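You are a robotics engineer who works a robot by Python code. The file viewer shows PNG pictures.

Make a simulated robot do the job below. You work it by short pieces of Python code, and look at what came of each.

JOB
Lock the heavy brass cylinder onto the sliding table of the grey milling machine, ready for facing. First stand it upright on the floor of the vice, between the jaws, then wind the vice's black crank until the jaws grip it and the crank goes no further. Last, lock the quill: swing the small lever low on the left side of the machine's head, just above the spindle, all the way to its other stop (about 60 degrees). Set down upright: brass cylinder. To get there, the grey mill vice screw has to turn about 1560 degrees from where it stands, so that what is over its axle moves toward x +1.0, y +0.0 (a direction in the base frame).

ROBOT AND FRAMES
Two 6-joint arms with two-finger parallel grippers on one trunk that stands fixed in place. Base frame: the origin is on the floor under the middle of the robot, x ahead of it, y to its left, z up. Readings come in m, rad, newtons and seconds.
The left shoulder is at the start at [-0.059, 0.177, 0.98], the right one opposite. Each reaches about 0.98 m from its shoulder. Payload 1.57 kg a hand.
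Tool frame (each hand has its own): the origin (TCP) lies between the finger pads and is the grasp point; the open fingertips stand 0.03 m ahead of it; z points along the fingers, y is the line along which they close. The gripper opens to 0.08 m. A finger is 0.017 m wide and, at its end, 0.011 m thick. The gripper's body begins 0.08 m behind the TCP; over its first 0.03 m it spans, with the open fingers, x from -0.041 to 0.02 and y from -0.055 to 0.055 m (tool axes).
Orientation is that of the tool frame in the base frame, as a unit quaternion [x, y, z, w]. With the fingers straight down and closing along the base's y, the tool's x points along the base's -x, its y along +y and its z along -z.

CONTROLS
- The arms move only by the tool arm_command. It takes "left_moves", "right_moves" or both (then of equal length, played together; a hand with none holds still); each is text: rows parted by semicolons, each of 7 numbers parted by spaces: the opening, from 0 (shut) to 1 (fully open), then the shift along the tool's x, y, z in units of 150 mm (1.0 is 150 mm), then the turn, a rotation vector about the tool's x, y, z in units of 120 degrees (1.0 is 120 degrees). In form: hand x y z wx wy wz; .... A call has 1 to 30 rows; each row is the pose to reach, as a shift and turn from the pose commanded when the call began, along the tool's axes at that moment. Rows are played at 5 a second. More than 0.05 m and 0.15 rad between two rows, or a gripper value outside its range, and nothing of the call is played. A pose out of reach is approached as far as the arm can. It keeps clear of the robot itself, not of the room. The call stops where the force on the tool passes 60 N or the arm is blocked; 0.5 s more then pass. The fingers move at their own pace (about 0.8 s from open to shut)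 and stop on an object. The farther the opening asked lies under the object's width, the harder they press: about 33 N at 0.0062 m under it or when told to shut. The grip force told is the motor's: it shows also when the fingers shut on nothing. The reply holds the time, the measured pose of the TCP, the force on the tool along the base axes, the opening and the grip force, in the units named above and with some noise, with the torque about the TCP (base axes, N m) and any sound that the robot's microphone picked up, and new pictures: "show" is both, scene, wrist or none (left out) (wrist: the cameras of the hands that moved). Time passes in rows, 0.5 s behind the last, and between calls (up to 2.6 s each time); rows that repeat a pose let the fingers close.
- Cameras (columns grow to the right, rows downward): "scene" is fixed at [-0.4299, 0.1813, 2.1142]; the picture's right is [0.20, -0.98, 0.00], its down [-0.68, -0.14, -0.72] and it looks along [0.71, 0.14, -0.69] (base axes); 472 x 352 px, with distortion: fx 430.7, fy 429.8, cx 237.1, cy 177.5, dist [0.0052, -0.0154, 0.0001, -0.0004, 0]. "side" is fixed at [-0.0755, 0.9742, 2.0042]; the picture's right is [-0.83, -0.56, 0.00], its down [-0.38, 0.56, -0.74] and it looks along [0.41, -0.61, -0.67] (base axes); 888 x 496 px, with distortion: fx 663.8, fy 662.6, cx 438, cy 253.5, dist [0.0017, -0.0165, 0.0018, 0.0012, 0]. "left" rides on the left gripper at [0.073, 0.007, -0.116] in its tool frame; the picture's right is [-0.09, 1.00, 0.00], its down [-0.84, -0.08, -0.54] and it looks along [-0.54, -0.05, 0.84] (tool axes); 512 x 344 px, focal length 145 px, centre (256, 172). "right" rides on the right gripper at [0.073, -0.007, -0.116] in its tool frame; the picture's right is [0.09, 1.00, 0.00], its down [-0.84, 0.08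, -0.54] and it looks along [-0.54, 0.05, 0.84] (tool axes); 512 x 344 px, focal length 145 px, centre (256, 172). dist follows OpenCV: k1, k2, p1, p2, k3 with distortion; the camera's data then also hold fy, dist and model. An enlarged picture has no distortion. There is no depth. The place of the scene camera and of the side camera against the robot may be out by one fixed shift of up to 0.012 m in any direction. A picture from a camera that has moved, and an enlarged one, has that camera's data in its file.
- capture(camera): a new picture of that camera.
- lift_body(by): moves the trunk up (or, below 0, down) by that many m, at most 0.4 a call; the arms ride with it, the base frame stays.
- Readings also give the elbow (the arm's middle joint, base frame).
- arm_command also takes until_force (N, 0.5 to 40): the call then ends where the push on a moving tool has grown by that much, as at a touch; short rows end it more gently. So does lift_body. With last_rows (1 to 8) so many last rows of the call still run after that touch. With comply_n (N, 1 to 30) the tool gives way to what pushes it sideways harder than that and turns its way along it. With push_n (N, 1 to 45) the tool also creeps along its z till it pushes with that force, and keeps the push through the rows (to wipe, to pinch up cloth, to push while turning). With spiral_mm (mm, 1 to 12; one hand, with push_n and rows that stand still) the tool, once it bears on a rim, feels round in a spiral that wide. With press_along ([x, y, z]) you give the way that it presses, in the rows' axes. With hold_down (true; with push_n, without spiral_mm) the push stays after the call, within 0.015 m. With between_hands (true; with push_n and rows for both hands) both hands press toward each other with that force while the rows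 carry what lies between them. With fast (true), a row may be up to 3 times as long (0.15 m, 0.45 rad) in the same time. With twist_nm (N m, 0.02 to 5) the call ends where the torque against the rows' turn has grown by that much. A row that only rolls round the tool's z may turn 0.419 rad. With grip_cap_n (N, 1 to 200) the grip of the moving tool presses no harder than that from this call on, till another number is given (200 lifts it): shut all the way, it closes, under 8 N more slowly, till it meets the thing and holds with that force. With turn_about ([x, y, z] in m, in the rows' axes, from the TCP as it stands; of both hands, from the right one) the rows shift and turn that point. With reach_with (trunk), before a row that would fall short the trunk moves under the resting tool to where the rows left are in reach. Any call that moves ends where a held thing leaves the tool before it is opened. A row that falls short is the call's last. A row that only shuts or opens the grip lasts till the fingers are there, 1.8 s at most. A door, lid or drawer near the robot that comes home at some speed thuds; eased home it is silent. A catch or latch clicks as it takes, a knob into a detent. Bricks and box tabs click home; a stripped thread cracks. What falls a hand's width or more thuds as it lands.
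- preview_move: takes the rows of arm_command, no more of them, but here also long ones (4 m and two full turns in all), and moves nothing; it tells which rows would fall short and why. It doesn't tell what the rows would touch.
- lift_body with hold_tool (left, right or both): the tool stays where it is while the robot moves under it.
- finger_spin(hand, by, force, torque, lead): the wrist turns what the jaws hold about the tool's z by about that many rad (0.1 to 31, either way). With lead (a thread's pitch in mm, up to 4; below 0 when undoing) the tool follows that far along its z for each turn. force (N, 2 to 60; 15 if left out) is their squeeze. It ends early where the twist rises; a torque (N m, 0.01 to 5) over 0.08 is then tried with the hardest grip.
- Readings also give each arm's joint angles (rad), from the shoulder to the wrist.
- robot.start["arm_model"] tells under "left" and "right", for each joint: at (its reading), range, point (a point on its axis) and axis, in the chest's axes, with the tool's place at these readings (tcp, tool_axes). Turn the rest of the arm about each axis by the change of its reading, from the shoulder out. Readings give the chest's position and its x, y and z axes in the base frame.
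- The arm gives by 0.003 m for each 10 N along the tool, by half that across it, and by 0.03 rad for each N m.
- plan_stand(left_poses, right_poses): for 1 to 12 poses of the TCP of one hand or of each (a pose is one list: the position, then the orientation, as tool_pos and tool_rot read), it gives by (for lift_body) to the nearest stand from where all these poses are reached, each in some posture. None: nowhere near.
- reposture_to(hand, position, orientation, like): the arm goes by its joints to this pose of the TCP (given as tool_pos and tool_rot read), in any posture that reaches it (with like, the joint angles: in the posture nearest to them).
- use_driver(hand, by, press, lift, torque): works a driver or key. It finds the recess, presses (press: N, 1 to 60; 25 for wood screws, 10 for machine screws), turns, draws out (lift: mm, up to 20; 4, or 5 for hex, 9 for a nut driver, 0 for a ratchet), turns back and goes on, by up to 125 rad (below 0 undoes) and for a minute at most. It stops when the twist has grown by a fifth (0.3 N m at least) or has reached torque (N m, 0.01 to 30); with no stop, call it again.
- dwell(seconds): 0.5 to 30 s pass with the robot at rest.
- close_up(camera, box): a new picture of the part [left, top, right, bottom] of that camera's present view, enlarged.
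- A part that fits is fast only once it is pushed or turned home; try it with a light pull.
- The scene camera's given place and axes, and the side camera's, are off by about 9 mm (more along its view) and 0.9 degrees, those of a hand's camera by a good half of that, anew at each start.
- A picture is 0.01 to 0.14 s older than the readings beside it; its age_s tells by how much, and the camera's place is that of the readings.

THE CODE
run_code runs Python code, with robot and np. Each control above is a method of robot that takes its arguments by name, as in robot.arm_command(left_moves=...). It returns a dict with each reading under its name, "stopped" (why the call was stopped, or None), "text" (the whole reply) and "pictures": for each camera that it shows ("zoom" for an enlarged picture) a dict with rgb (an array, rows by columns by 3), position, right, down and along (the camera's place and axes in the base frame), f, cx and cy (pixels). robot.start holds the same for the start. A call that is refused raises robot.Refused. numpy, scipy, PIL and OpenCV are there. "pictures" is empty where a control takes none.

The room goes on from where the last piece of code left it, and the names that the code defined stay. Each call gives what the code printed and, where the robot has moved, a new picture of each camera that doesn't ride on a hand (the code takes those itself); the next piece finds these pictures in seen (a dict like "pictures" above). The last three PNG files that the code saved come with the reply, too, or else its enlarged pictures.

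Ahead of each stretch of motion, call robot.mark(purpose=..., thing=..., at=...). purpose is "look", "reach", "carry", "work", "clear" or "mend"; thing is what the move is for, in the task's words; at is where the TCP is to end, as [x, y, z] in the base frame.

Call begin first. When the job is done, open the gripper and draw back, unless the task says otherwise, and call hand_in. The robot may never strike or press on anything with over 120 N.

Request:
begin()

```text
The code runs in /workdir/runs/start0.
time: 0.0
left_tool_pos: [0.4839, 0.1774, 1.1822]
left_tool_rot: [0.0, 1.0, 0.0, 0.0]
left_contact_force: [0.2, 0.3, 0.7]
left_torque: [-0.01, 0.01, -0.02]
left_width: 0.08
left_grasp_force: 0.1
left_joint angles: [0.0, 0.316, 0.0, 0.991, 0.0, 1.419, 0.0]
left_elbow: [0.0988, 0.1774, 1.2864]
right_tool_pos: [0.3797, -0.1762, 1.1815]
right_tool_rot: [0.001, 1.0, 0.0, 0.0]
right_contact_force: [-0.1, 0.3, -0.2]
right_torque: [-0.01, 0.0, 0.01]
right_width: 0.0798
right_grasp_force: 0.0
right_joint angles: [0.0, -0.044, 0.0, 1.114, 0.0, 1.419, 0.0]
right_elbow: [-0.0195, -0.1763, 1.319]
trunk travel left (down, up): [-0.263, 0.064]
chest position: [-0.0877, -0.0003, 0.9836]
chest axes: [[0.9885, 0.0, -0.1513], [0.0, 1.0, 0.0], [0.1513, 0.0, 0.9885]]
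at 0 s; pictures: scene, side
```

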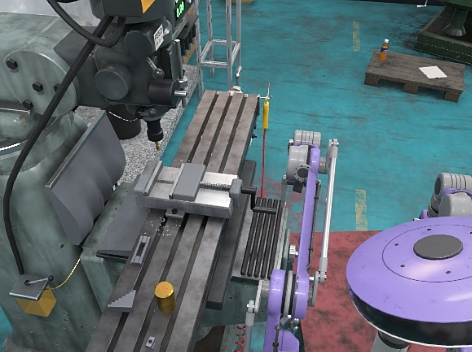

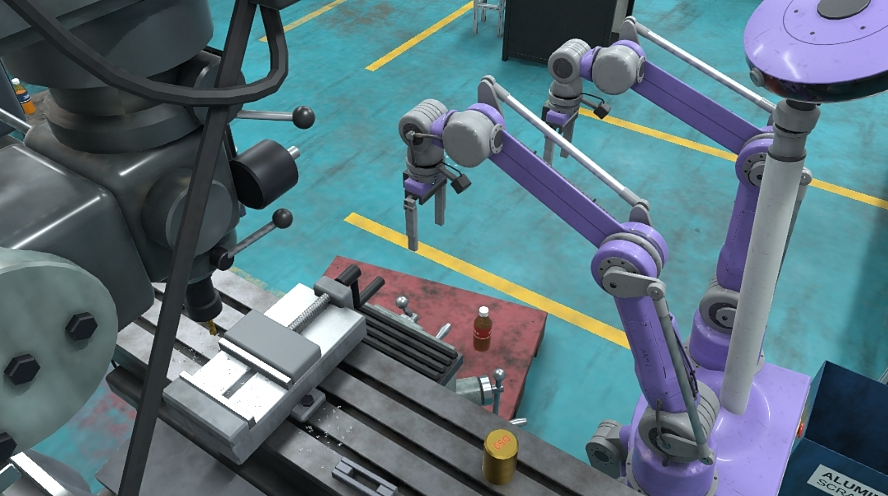

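```python
import json
def summ(d,dep=0):
    for k,v in d.items():
        if isinstance(v,dict):
            print(' '*dep,k); summ(v,dep+2)
        elif isinstance(v,np.ndarray) and v.size>30: print(' '*dep,k,v.shape)
        else: print(' '*dep,k,v)
summ(robot.start)
from PIL import Image
def save(p,name): Image.fromarray(np.asarray(p['rgb']).astype(np.uint8)).save(name)
z1=robot.close_up(camera='scene',box=[120,130,300,265])['pictures']['zoom']; save(z1,'a.png')
z2=robot.close_up(camera='side',box=[150,240,450,490])['pictures']['zoom']; save(z2,'b.png')
z3=robot.close_up(camera='side',box=[130,90,380,350])['pictures']['zoom']; save(z3,'c.png')
summ(z1)
```

```text
stopped None
 text time: 0.0
left_tool_pos: [0.4839, 0.1774, 1.1822]
left_tool_rot: [0.0, 1.0, 0.0, 0.0]
left_contact_force: [0.2, 0.3, 0.7]
left_torque: [-0.01, 0.01, -0.02]
left_width: 0.08
left_grasp_force: 0.1
left_joint angles: [0.0, 0.316, 0.0, 0.991, 0.0, 1.419, 0.0]
left_elbow: [0.0988, 0.1774, 1.2864]
right_tool_pos: [0.3797, -0.1762, 1.1815]
right_tool_rot: [0.001, 1.0, 0.0, 0.0]
right_contact_force: [-0.1, 0.3, -0.2]
right_torque: [-0.01, 0.0, 0.01]
right_width: 0.0798
right_grasp_force: 0.0
right_joint angles: [0.0, -0.044, 0.0, 1.114, 0.0, 1.419, 0.0]
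right_elbow: [-0.0195, -0.1763, 1.319]
trunk travel left (down, up): [-0.263, 0.064]
chest position: [-0.0877, -0.0003, 0.9836]
chest axes: [[0.9885, 0.0, -0.1513], [0.0, 1.0, 0.0], [0.1513, 0.0, 0.9885]]
 time 0.0
 left_tool_pos [0.4839, 0.1774, 1.1822]
 left_tool_rot [0.0, 1.0, 0.0, 0.0]
 left_contact_force [0.2, 0.3, 0.7]
 left_torque [-0.01, 0.01, -0.02]
 left_width 0.08
 left_grasp_force 0.1
 left_joint angles [0.0, 0.316, 0.0, 0.991, 0.0, 1.419, 0.0]
 left_elbow [0.0988, 0.1774, 1.2864]
 right_tool_pos [0.3797, -0.1762, 1.1815]
 right_tool_rot [0.001, 1.0, 0.0, 0.0]
 right_contact_force [-0.1, 0.3, -0.2]
 right_torque [-0.01, 0.0, 0.01]
 right_width 0.0798
 right_grasp_force 0.0
 right_joint angles [0.0, -0.044, 0.0, 1.114, 0.0, 1.419, 0.0]
 right_elbow [-0.0195, -0.1763, 1.319]
 trunk travel left (down, up) [-0.263, 0.064]
 chest position [-0.0877, -0.0003, 0.9836]
 chest axes [[0.9885, 0.0, -0.1513], [0.0, 1.0, 0.0], [0.1513, 0.0, 0.9885]]
 pictures
   scene
     position [-0.4299  0.1813  2.1142]
     right [ 0.199 -0.98   0.   ]
     down [-0.679  -0.1379 -0.7211]
     along [ 0.7066  0.1435 -0.6929]
     f 430.7
     cx 237.1
     cy 177.5
     fy 429.8
     dist [ 0.0052 -0.0154  0.0001 -0.0004  0.    ]
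     model radial
     age_s 0.122
     rgb (352, 472, 3)
   right
     position [ 0.3073 -0.1835  1.2967]
     right [-9.350e-02  9.957e-01 -5.000e-04]
     down [0.8362 0.0787 0.5427]
     along [ 0.5403  0.0502 -0.84  ]
     f 145.4
     cx 256.0
     cy 172.0
     age_s 0.027
     rgb (344, 512, 3)
   left
     position [0.4103 0.1838 1.2986]
     right [0.092  0.9957 0.    ]
     down [ 0.8363 -0.0773  0.5428]
     along [ 0.5405 -0.0498 -0.8398]
     f 145.4
     cx 256.0
     cy 172.0
     age_s 0.048
     rgb (344, 512, 3)
   side
     position [-0.0755  0.9742  2.0042]
     right [-0.8293 -0.5589  0.    ]
     down [-0.3762  0.5583 -0.7395]
     along [ 0.4133 -0.6132 -0.6732]
     f 663.8
     cx 438.0
     cy 253.5
     fy 662.6
     dist [ 0.0017 -0.0165  0.0018  0.0012  0.    ]
     model radial
     age_s 0.106
     rgb (496, 888, 3)
 arm_model
   left
     at [0.00035, 0.31678, 0.0, 0.9917, 0.0, 1.41878, -0.00052]
     range [[-2.25147, 2.25147], [-0.90757, 1.46608], [0.0, 0.0], [0.48869, 2.9147], [-2.86234, 2.86234], [-2.00713, 2.00713], [-3.00197, 3.00197]]
     point [[0.03, 0.1766, -0.1619], [0.03, 0.1766, 0.0], [0.0621, 0.1766, 0.0978], [0.1369, 0.1766, 0.3261], [0.402, 0.1767, 0.4995], [0.502, 0.1767, 0.4995], [0.5119, 0.1768, 0.4352]]
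     axis [[0.0, 0.0, 1.0], [0.0, 0.0, 0.0], [0.0, 0.0, 0.0], [0.0, 0.0, 0.0], [-1.0, -0.0004, 0.0], [-0.0004, 1.0, -0.0001], [-0.1515, 0.0, 0.9885]]
     slides [False, False, False, False, False, False, False]
     tcp [0.5354, 0.1768, 0.282]
     tool_axes [[-0.9885, 0.0001, -0.1515], [0.0001, 1.0, 0.0], [0.1515, 0.0, -0.9885]]
   right
     at [0.0, -0.04328, 0.0, 1.11439, -0.00017, 1.4186, 0.00017]
     range [[-2.25147, 2.25147], [-0.90757, 1.46608], [0.0, 0.0], [0.48869, 2.9147], [-2.86234, 2.86234], [-2.00713, 2.00713], [-3.00197, 3.00197]]
     point [[0.03, -0.1766, -0.1619], [0.03, -0.1766, 0.0], [0.0256, -0.1766, 0.1029], [0.0152, -0.1766, 0.3429], [0.2995, -0.1766, 0.4825], [0.3995, -0.1766, 0.4825], [0.4094, -0.1766, 0.4183]]
     axis [[0.0, 0.0, -1.0], [0.0, 0.0, 0.0], [0.0, 0.0, 0.0], [0.0, 0.0, 0.0], [1.0, 0.0, 0.0], [0.0, 1.0, -0.0001], [0.1516, -0.0001, -0.9885]]
     slides [False, False, False, False, False, False, False]
     tcp [0.4329, -0.1766, 0.2651]
     tool_axes [[-0.9885, 0.0001, -0.1516], [0.0002, 1.0, -0.0001], [0.1516, -0.0001, -0.9885]]
 position [-0.4299  0.1813  2.1142]
 right [ 0.199 -0.98   0.   ]
 down [-0.679  -0.1379 -0.7211]
 along [ 0.7066  0.1435 -0.6929]
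 f 1117.5
 cx 306.1
 cy 123.3
 age_s 0.122
 rgb (351, 472, 3)
at 0 s; pictures: a.png, b.png, c.png
```

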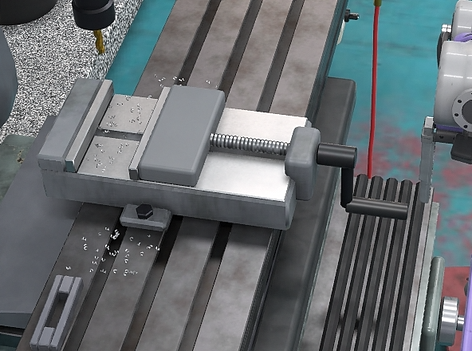

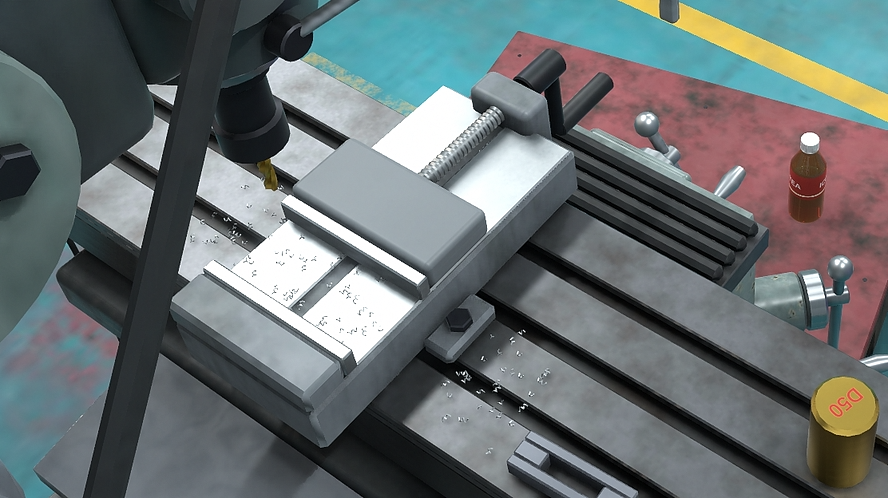

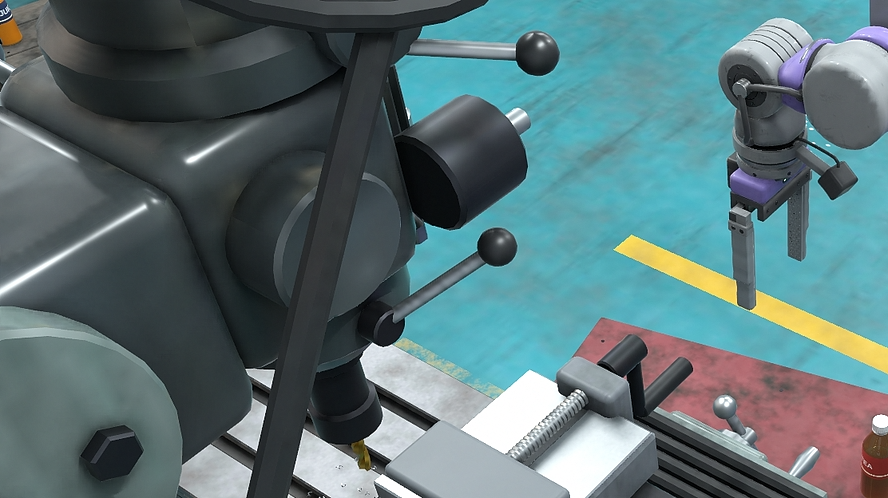

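```python
def up(p,name,s=2):
    im=Image.fromarray(np.asarray(p['rgb']).astype(np.uint8)); im.resize((im.width*s,im.height*s),Image.LANCZOS).save(name)
L0=robot.capture(camera='left')['pictures']['left']; up(L0,'a.png')
R0=robot.capture(camera='right')['pictures']['right']; up(R0,'b.png')
S0=robot.capture(camera='scene')['pictures']['scene']; up(S0,'c.png',3)
```

```text
at 0 s; pictures: a.png, b.png, c.png
```

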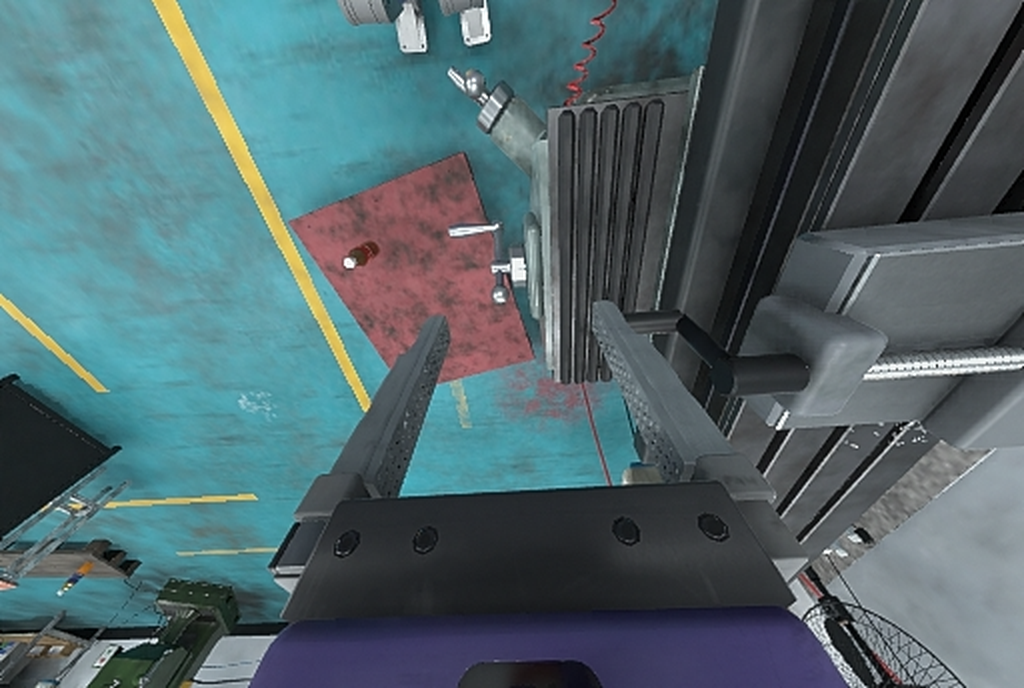

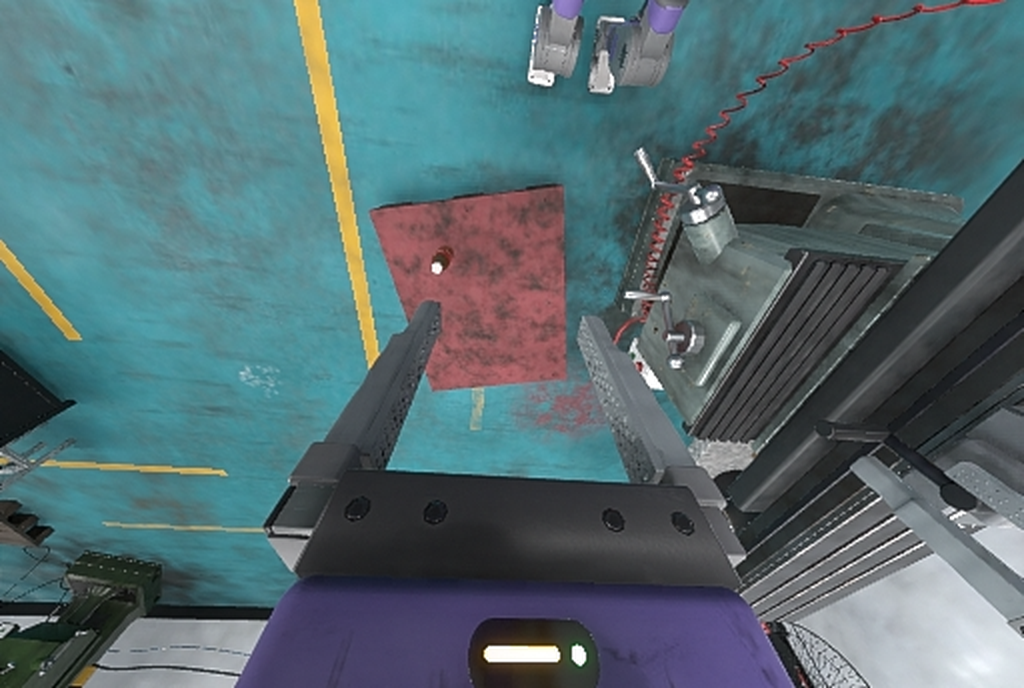

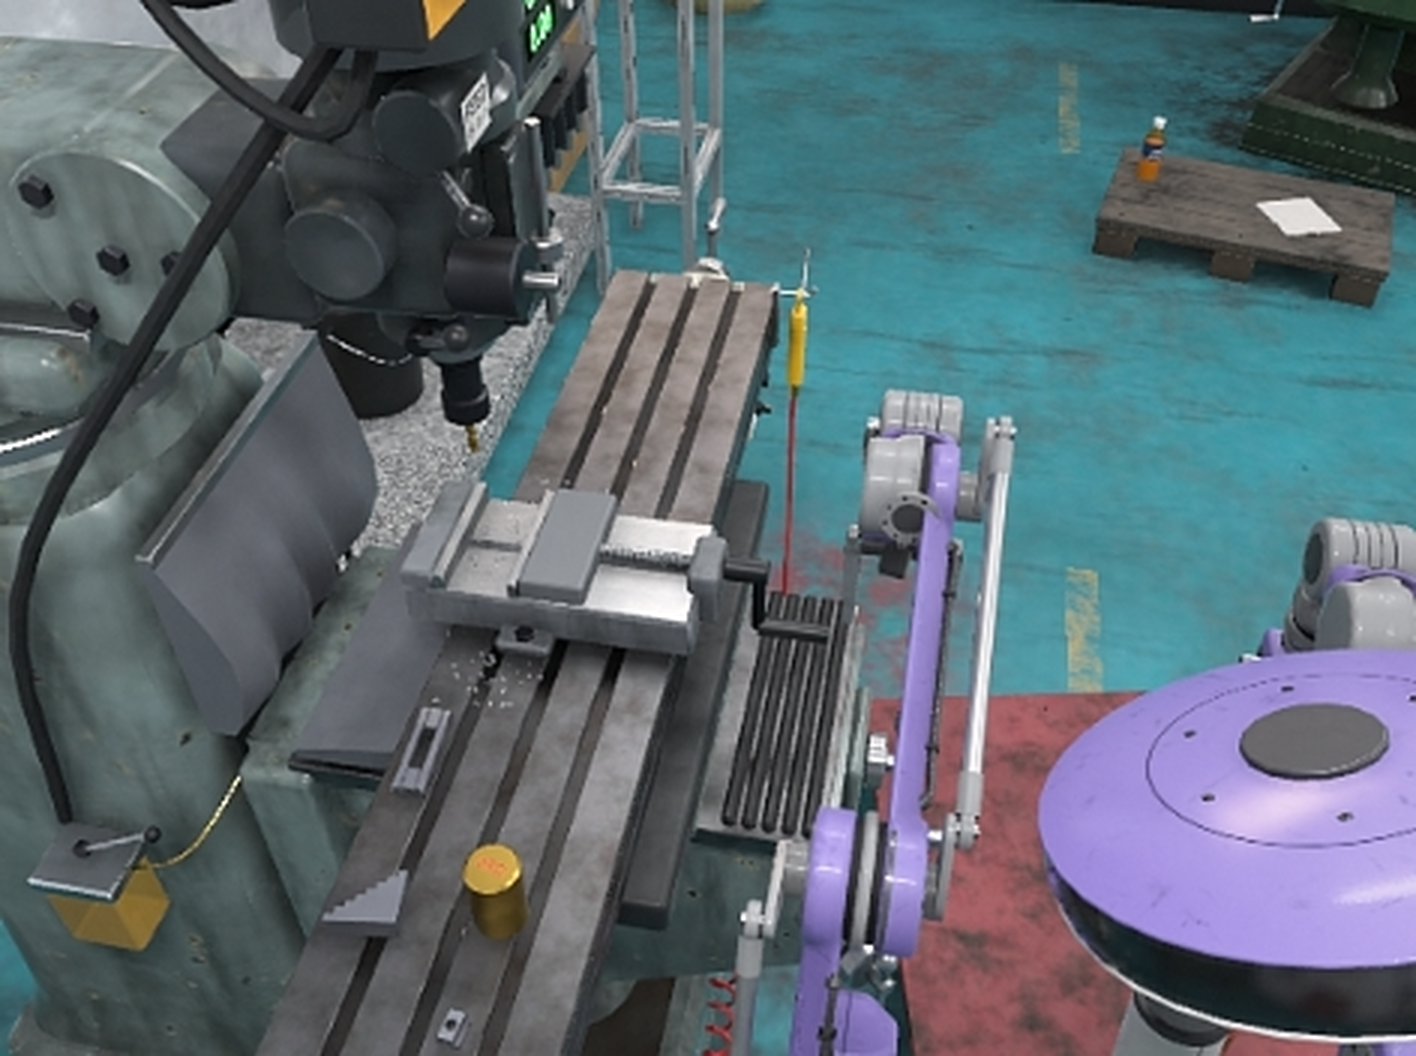

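```python
import cv2
from scipy.spatial.transform import Rotation as Rot
def ray(p,u,v):
    fx=p['f']; fy=p.get('fy',fx)
    if 'dist' in p:
        K=np.array([[fx,0,p['cx']],[0,fy,p['cy']],[0,0,1]])
        x,y=cv2.undistortPoints(np.array([[[u,v]]],float),K,np.array(p['dist'],float))[0,0]
    else: x=(u-p['cx'])/fx; y=(v-p['cy'])/fy
    d=np.array(p['right'])*x+np.array(p['down'])*y+np.array(p['along'])
    return np.array(p['position'],float),d/np.linalg.norm(d)
def tri(*obs):
    A=np.zeros((3,3));b=np.zeros(3);rs=[ray(*o) for o in obs]
    for o,d in rs:
        M=np.eye(3)-np.outer(d,d);A+=M;b+=M@o
    X=np.linalg.solve(A,b)
    return X,[round(float(np.linalg.norm(np.cross(X-o,d))),4) for o,d in rs]
def proj(p,X):
    d=np.array(X)-np.array(p['position']);z=d@np.array(p['along'])
    return np.array([p['cx']+p['f']*(d@np.array(p['right']))/z,p['cy']+p.get('fy',p['f'])*(d@np.array(p['down']))/z])
def onplane(p,u,v,val,ax=2):
    o,d=ray(p,u,v);return o+d*(val-o[ax])/d[ax]
def zoom(cam,box): return robot.close_up(camera=cam,box=box)['pictures']['zoom']
np.set_printoptions(precision=4,suppress=True)
Za=zoom('scene',[205,165,290,228]); up(Za,'a.png',2)
Zb=zoom('side',[270,245,418,328]); save(Zb,'b.png')
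Zc=zoom('left',[290,120,440,221]); up(Zc,'c.png',2)
for z in (Za,Zb,Zc): print(z['rgb'].shape,z['f'],z['cx'],z['cy'])
```

```text
(351, 472, 3) 2390.8 178.0 69.7
(498, 888, 3) 3978.4 1007.9 51.2
(344, 512, 3) 495.1 -115.2 177.1
at 0 s; pictures: a.png, b.png, c.png
```

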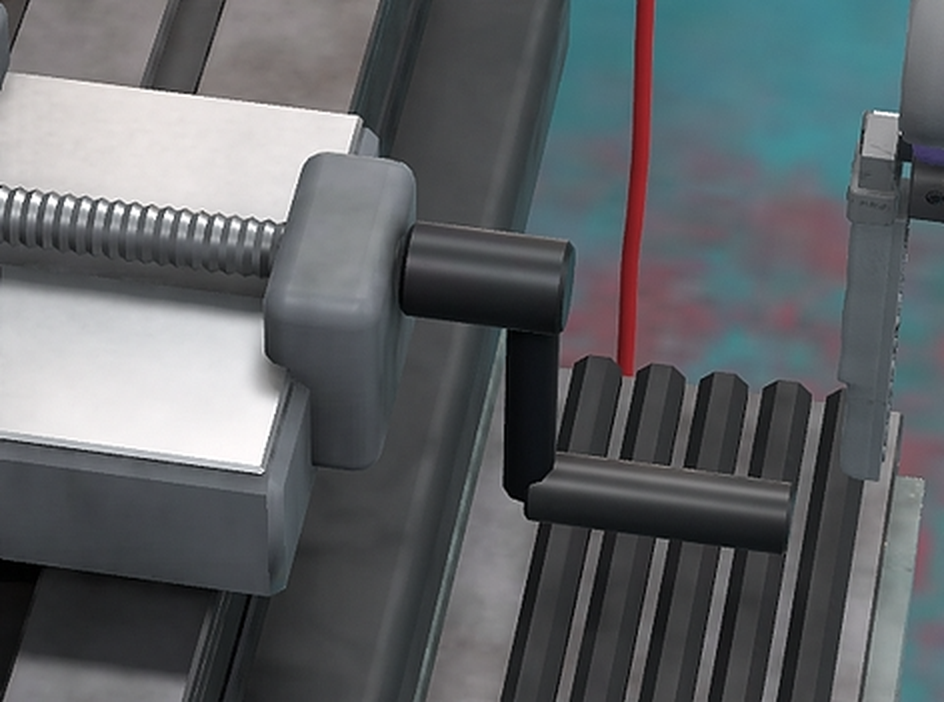

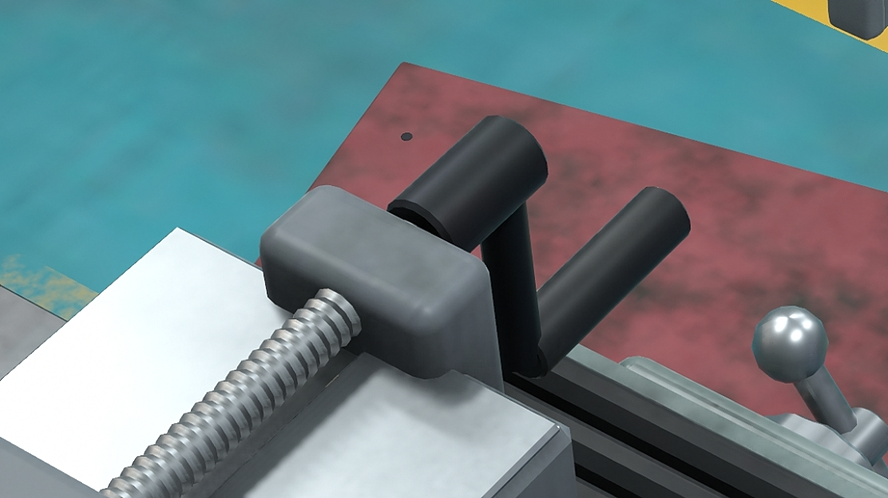

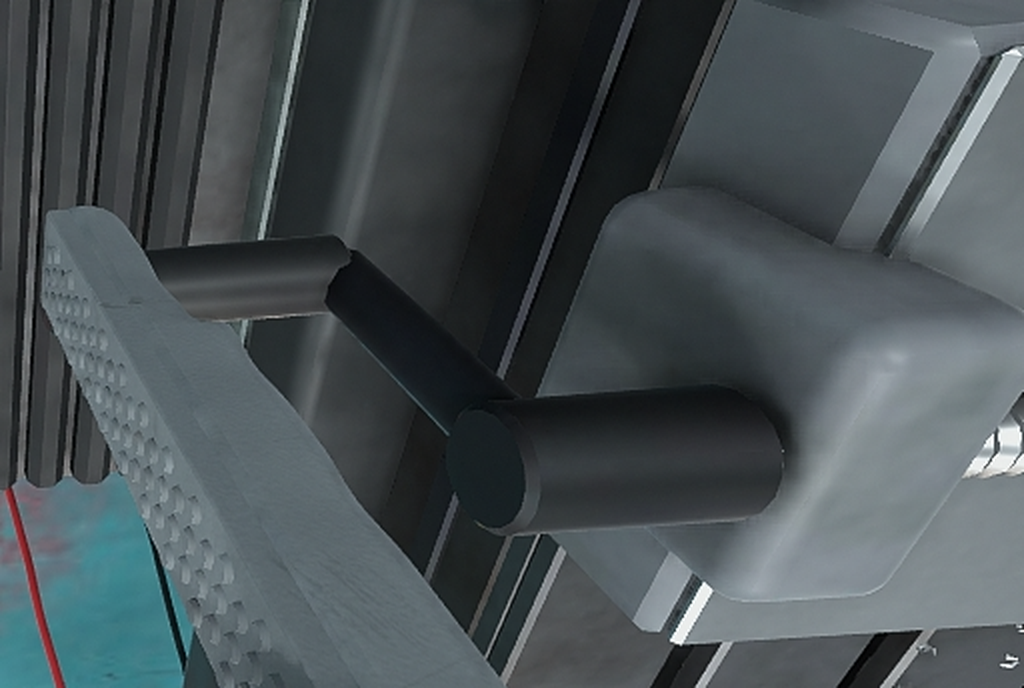

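```python
print('hub end',tri((Za,568/2,287/2),(Zb,517,146),(Zc,486/2,467/2)))
print('handle end',tri((Za,789/2,517/2),(Zb,667,208)))
print('vice corner near',tri((Za,262/2,469/2),(Zb,557,426)))
print('vice corner far',tri((Za,359/2,117/2),(Zb,178,228),(Zc,682/2,643/2)))
Zd=zoom('scene',[128,152,213,215]); up(Zd,'a.png',2)
Ze=zoom('side',[155,335,325,470]); up(Ze,'b.png',1)
Zf=zoom('scene',[125,270,205,330]); up(Zf,'c.png',2)
for z in (Zd,Ze,Zf): print(z['rgb'].shape,z['f'],z['cx'],z['cy'])
```

```text
hub end (array([0.5462, 0.3146, 1.1367]), [0.0193, 0.0118, 0.0079])
handle end (array([0.549 , 0.2415, 1.043 ]), [0.0155, 0.0155])
vice corner near (array([0.4738, 0.3867, 1.1127]), [0.0147, 0.0147])
vice corner far (array([0.6193, 0.3911, 1.1237]), [0.0205, 0.012, 0.0087])
(351, 472, 3) 2393.0 605.8 142.1
(498, 888, 3) 2446.2 1174.5 -300.4
(351, 472, 3) 2513.6 656.3 -540.6
at 0 s; pictures: a.png, b.png, c.png
```

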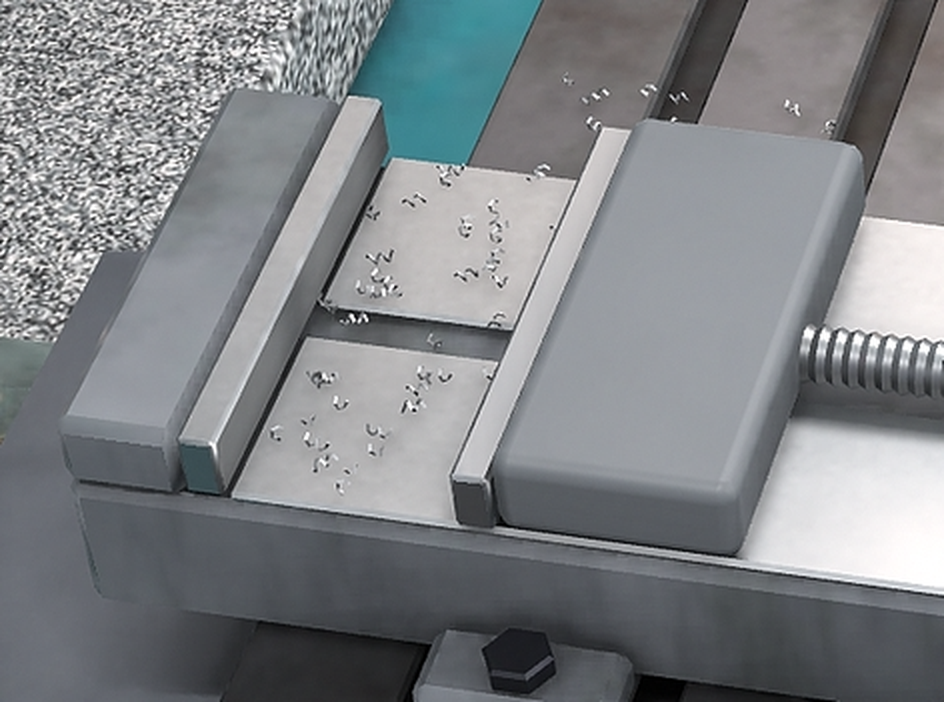

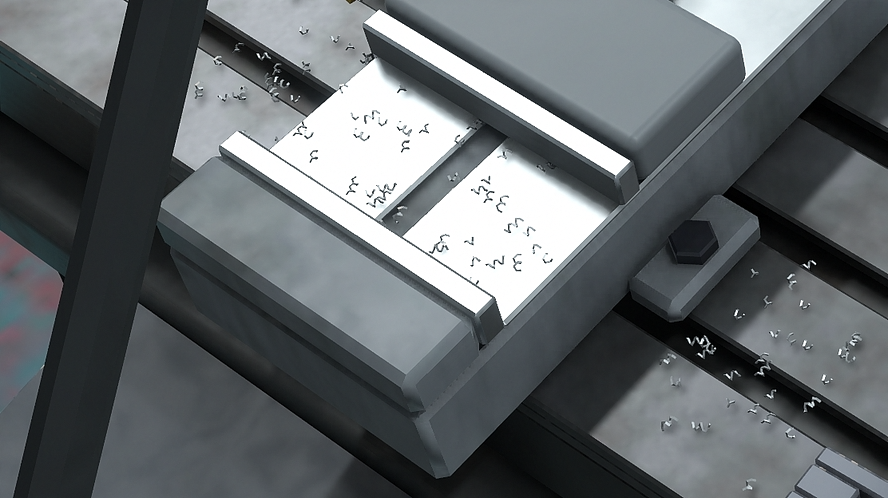

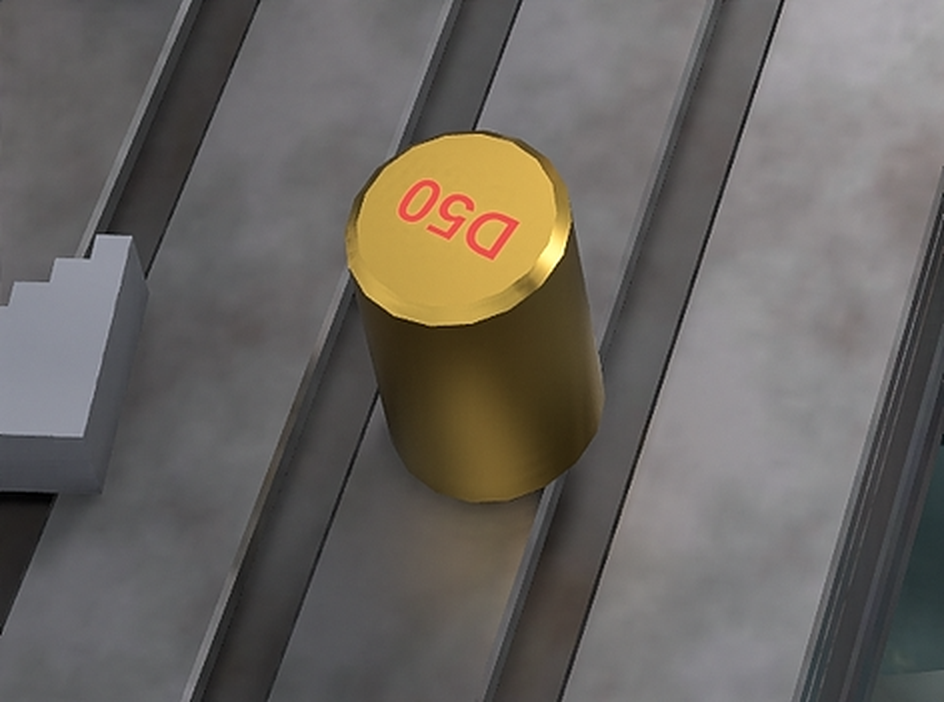

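```python
Zg=zoom('side',[428,412,576,495]); save(Zg,'a.png')
Zh=zoom('side',[350,170,498,253]); save(Zh,'b.png')
Zi=zoom('side',[490,90,638,173]); save(Zi,'c.png')
for z in (Zg,Zh,Zi): print(z['rgb'].shape,z['f'],z['cx'],z['cy'])
```

```text
(498, 888, 3) 3982.3 60.7 -950.7
(498, 888, 3) 3974.4 528.0 501.2
(498, 888, 3) 3966.5 -308.7 980.3
at 0 s; pictures: a.png, b.png, c.png
```

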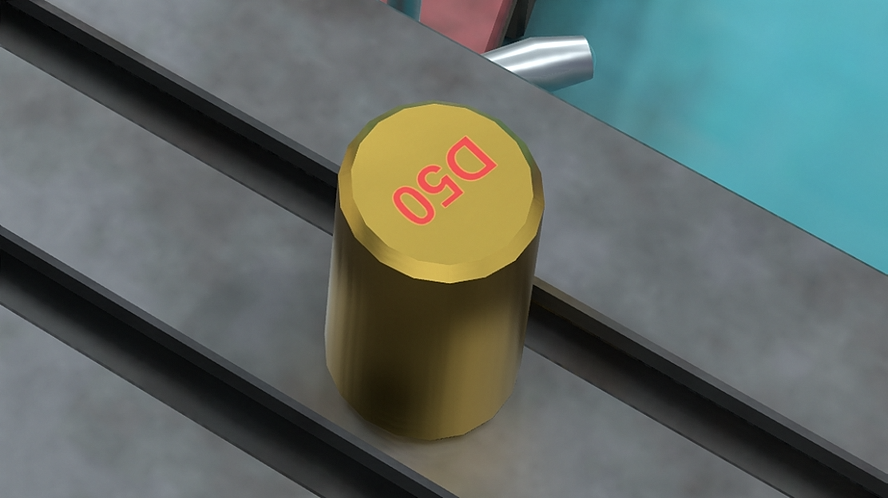

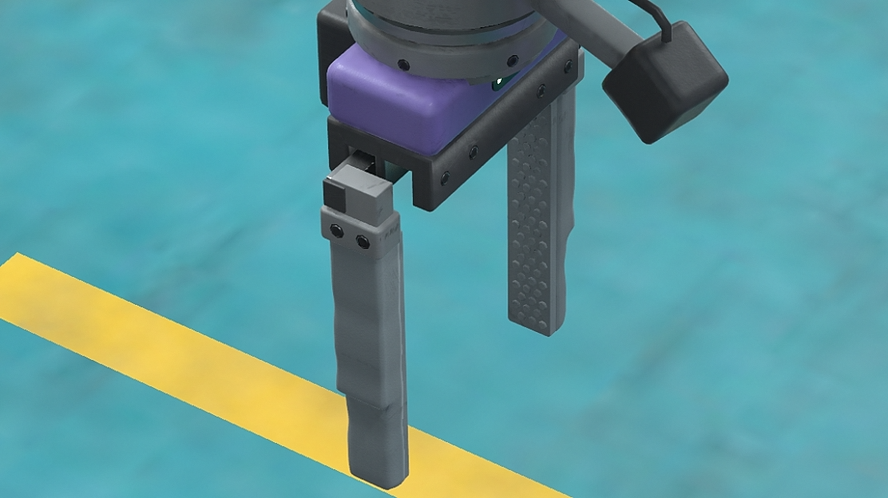

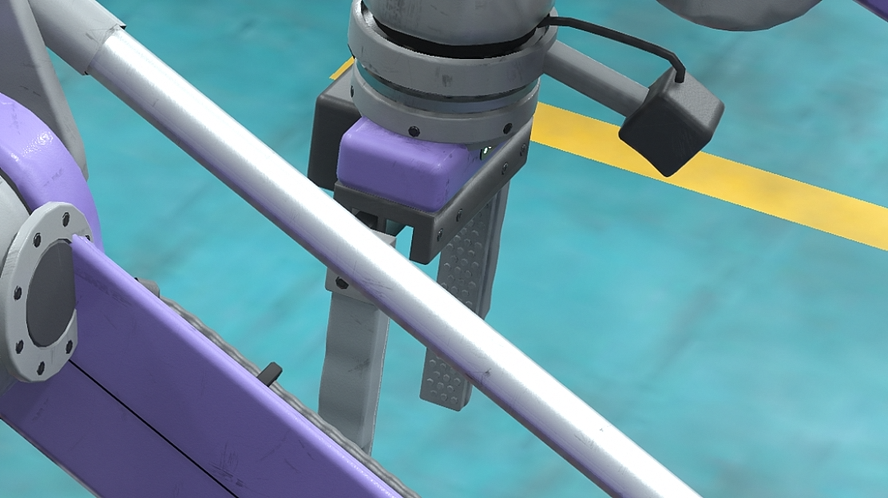

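```python
Zj=zoom('side',[165,200,313,283]); save(Zj,'a.png')
Zk=zoom('scene',[112,92,192,152]); up(Zk,'b.png',2)
Zl=zoom('side',[140,262,288,345]); save(Zl,'c.png')
for z in (Zj,Zk,Zl): print(z['rgb'].shape,z['f'],z['cx'],z['cy'])
```

```text
(498, 888, 3) 3966.5 1635.0 322.0
(351, 472, 3) 2513.6 732.1 500.0
(498, 888, 3) 3969.7 1785.2 -49.6
at 0 s; pictures: a.png, b.png, c.png
```

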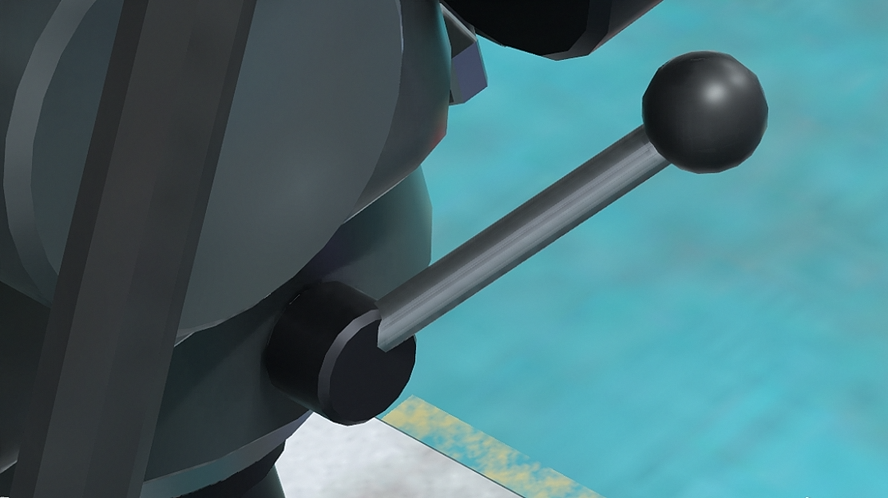

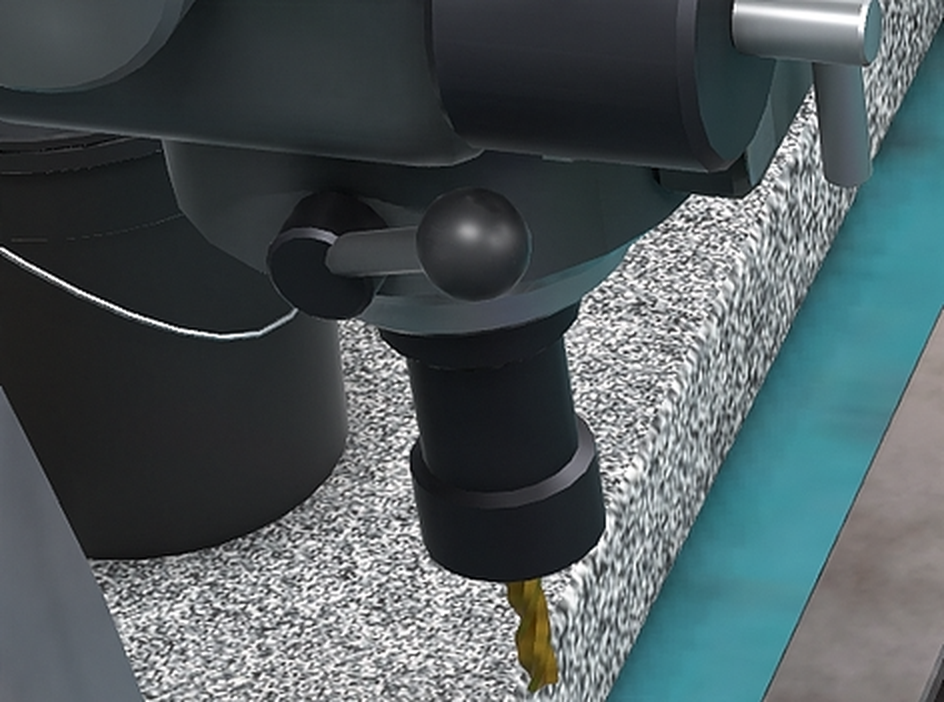

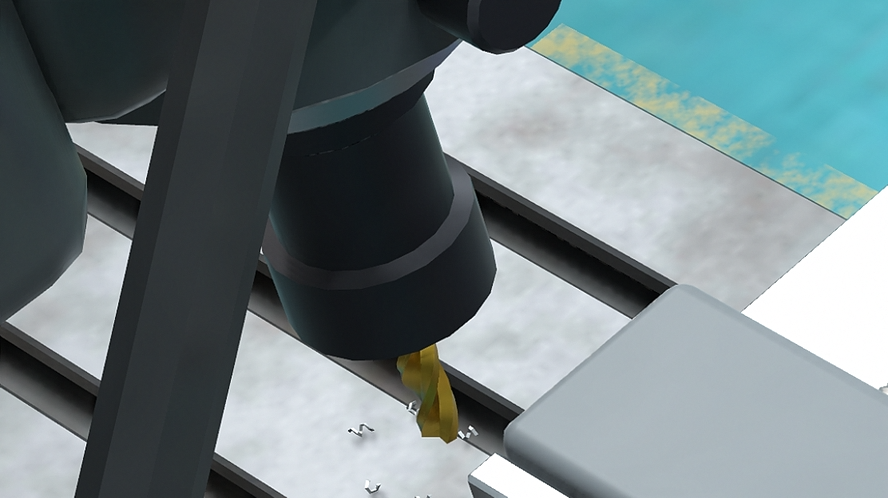

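```python
Zm=zoom('left',[190,130,330,224]); up(Zm,'a.png',2)
Zn=zoom('left',[372,95,512,235]); up(Zn,'b.png',2)
Zo=zoom('left',[130,20,370,200]); up(Zo,'c.png',2)
for z in (Zm,Zn,Zo): print(z['rgb'].shape,z['f'],z['cx'],z['cy'],z['position'])
```

```text
(344, 512, 3) 531.6 241.4 153.7 [0.4103 0.1838 1.2986]
(344, 512, 3) 357.2 -117.0 189.2 [0.4103 0.1838 1.2986]
(344, 512, 3) 277.8 267.5 290.5 [0.4103 0.1838 1.2986]
at 0 s; pictures: a.png, b.png, c.png
```

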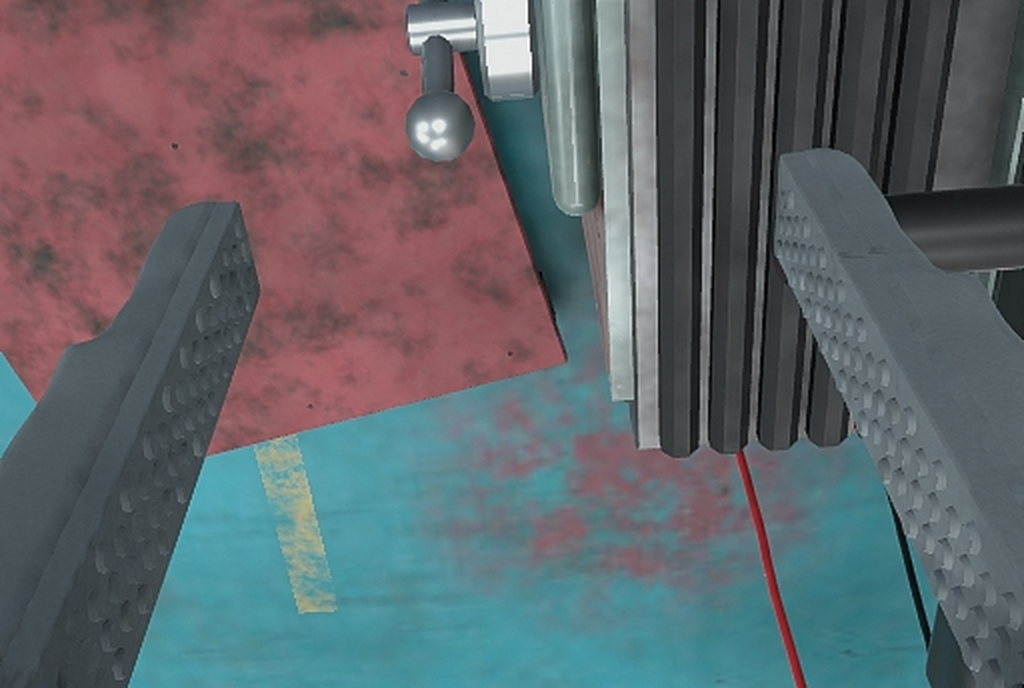

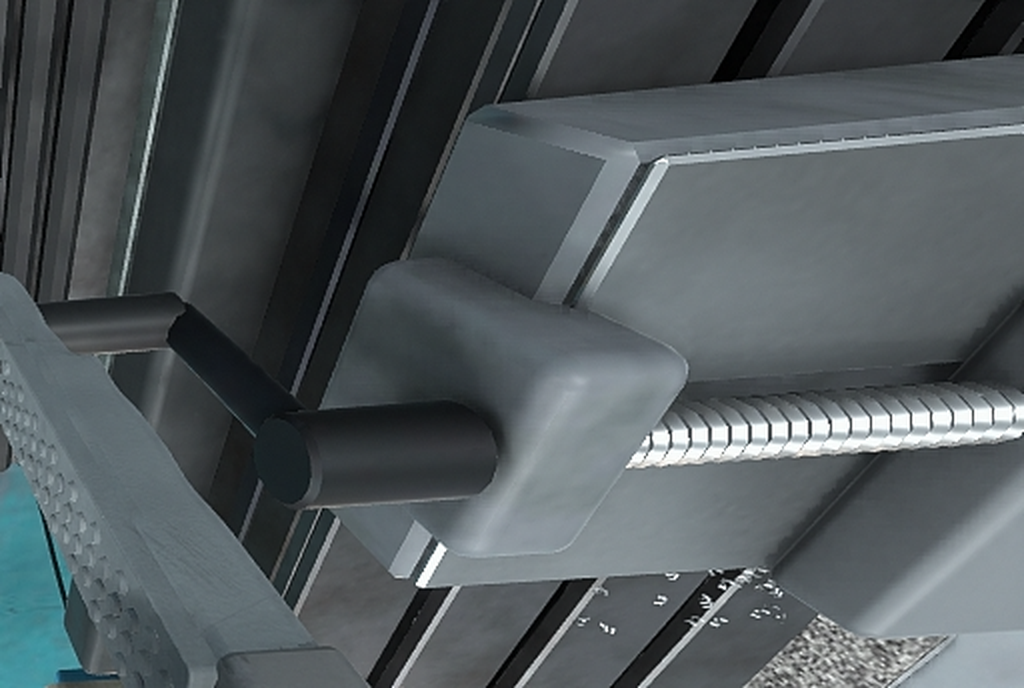

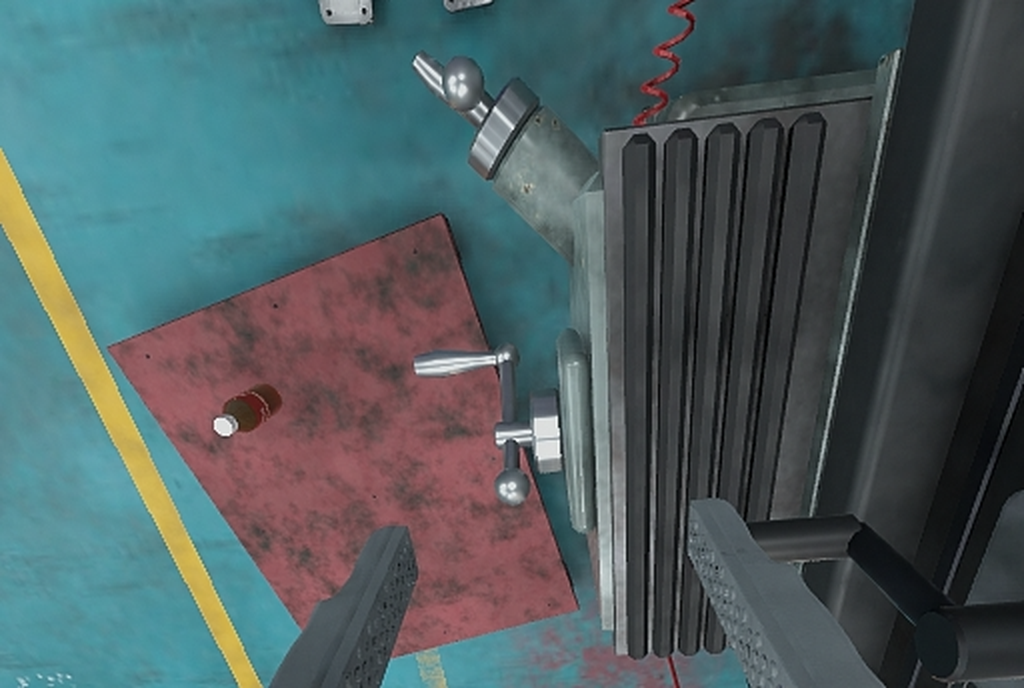

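```python
Zp=zoom('side',[370,280,570,420]); up(Zp,'a.png',1)
Zq=zoom('scene',[220,190,330,290]); up(Zq,'b.png',2)
Zr=zoom('right',[170,60,400,230]); up(Zr,'c.png',2)
for z in (Zp,Zq,Zr): print(z['rgb'].shape,z['f'],z['cx'],z['cy'],z['position'])
```

```text
(498, 888, 3) 2359.9 330.3 -94.2 [-0.0755  0.9742  2.0042]
(351, 472, 3) 1508.2 103.1 -44.0 [-0.4299  0.1813  2.1142]
(344, 512, 3) 294.2 197.3 226.6 [ 0.3073 -0.1835  1.2967]
at 0 s; pictures: a.png, b.png, c.png
```

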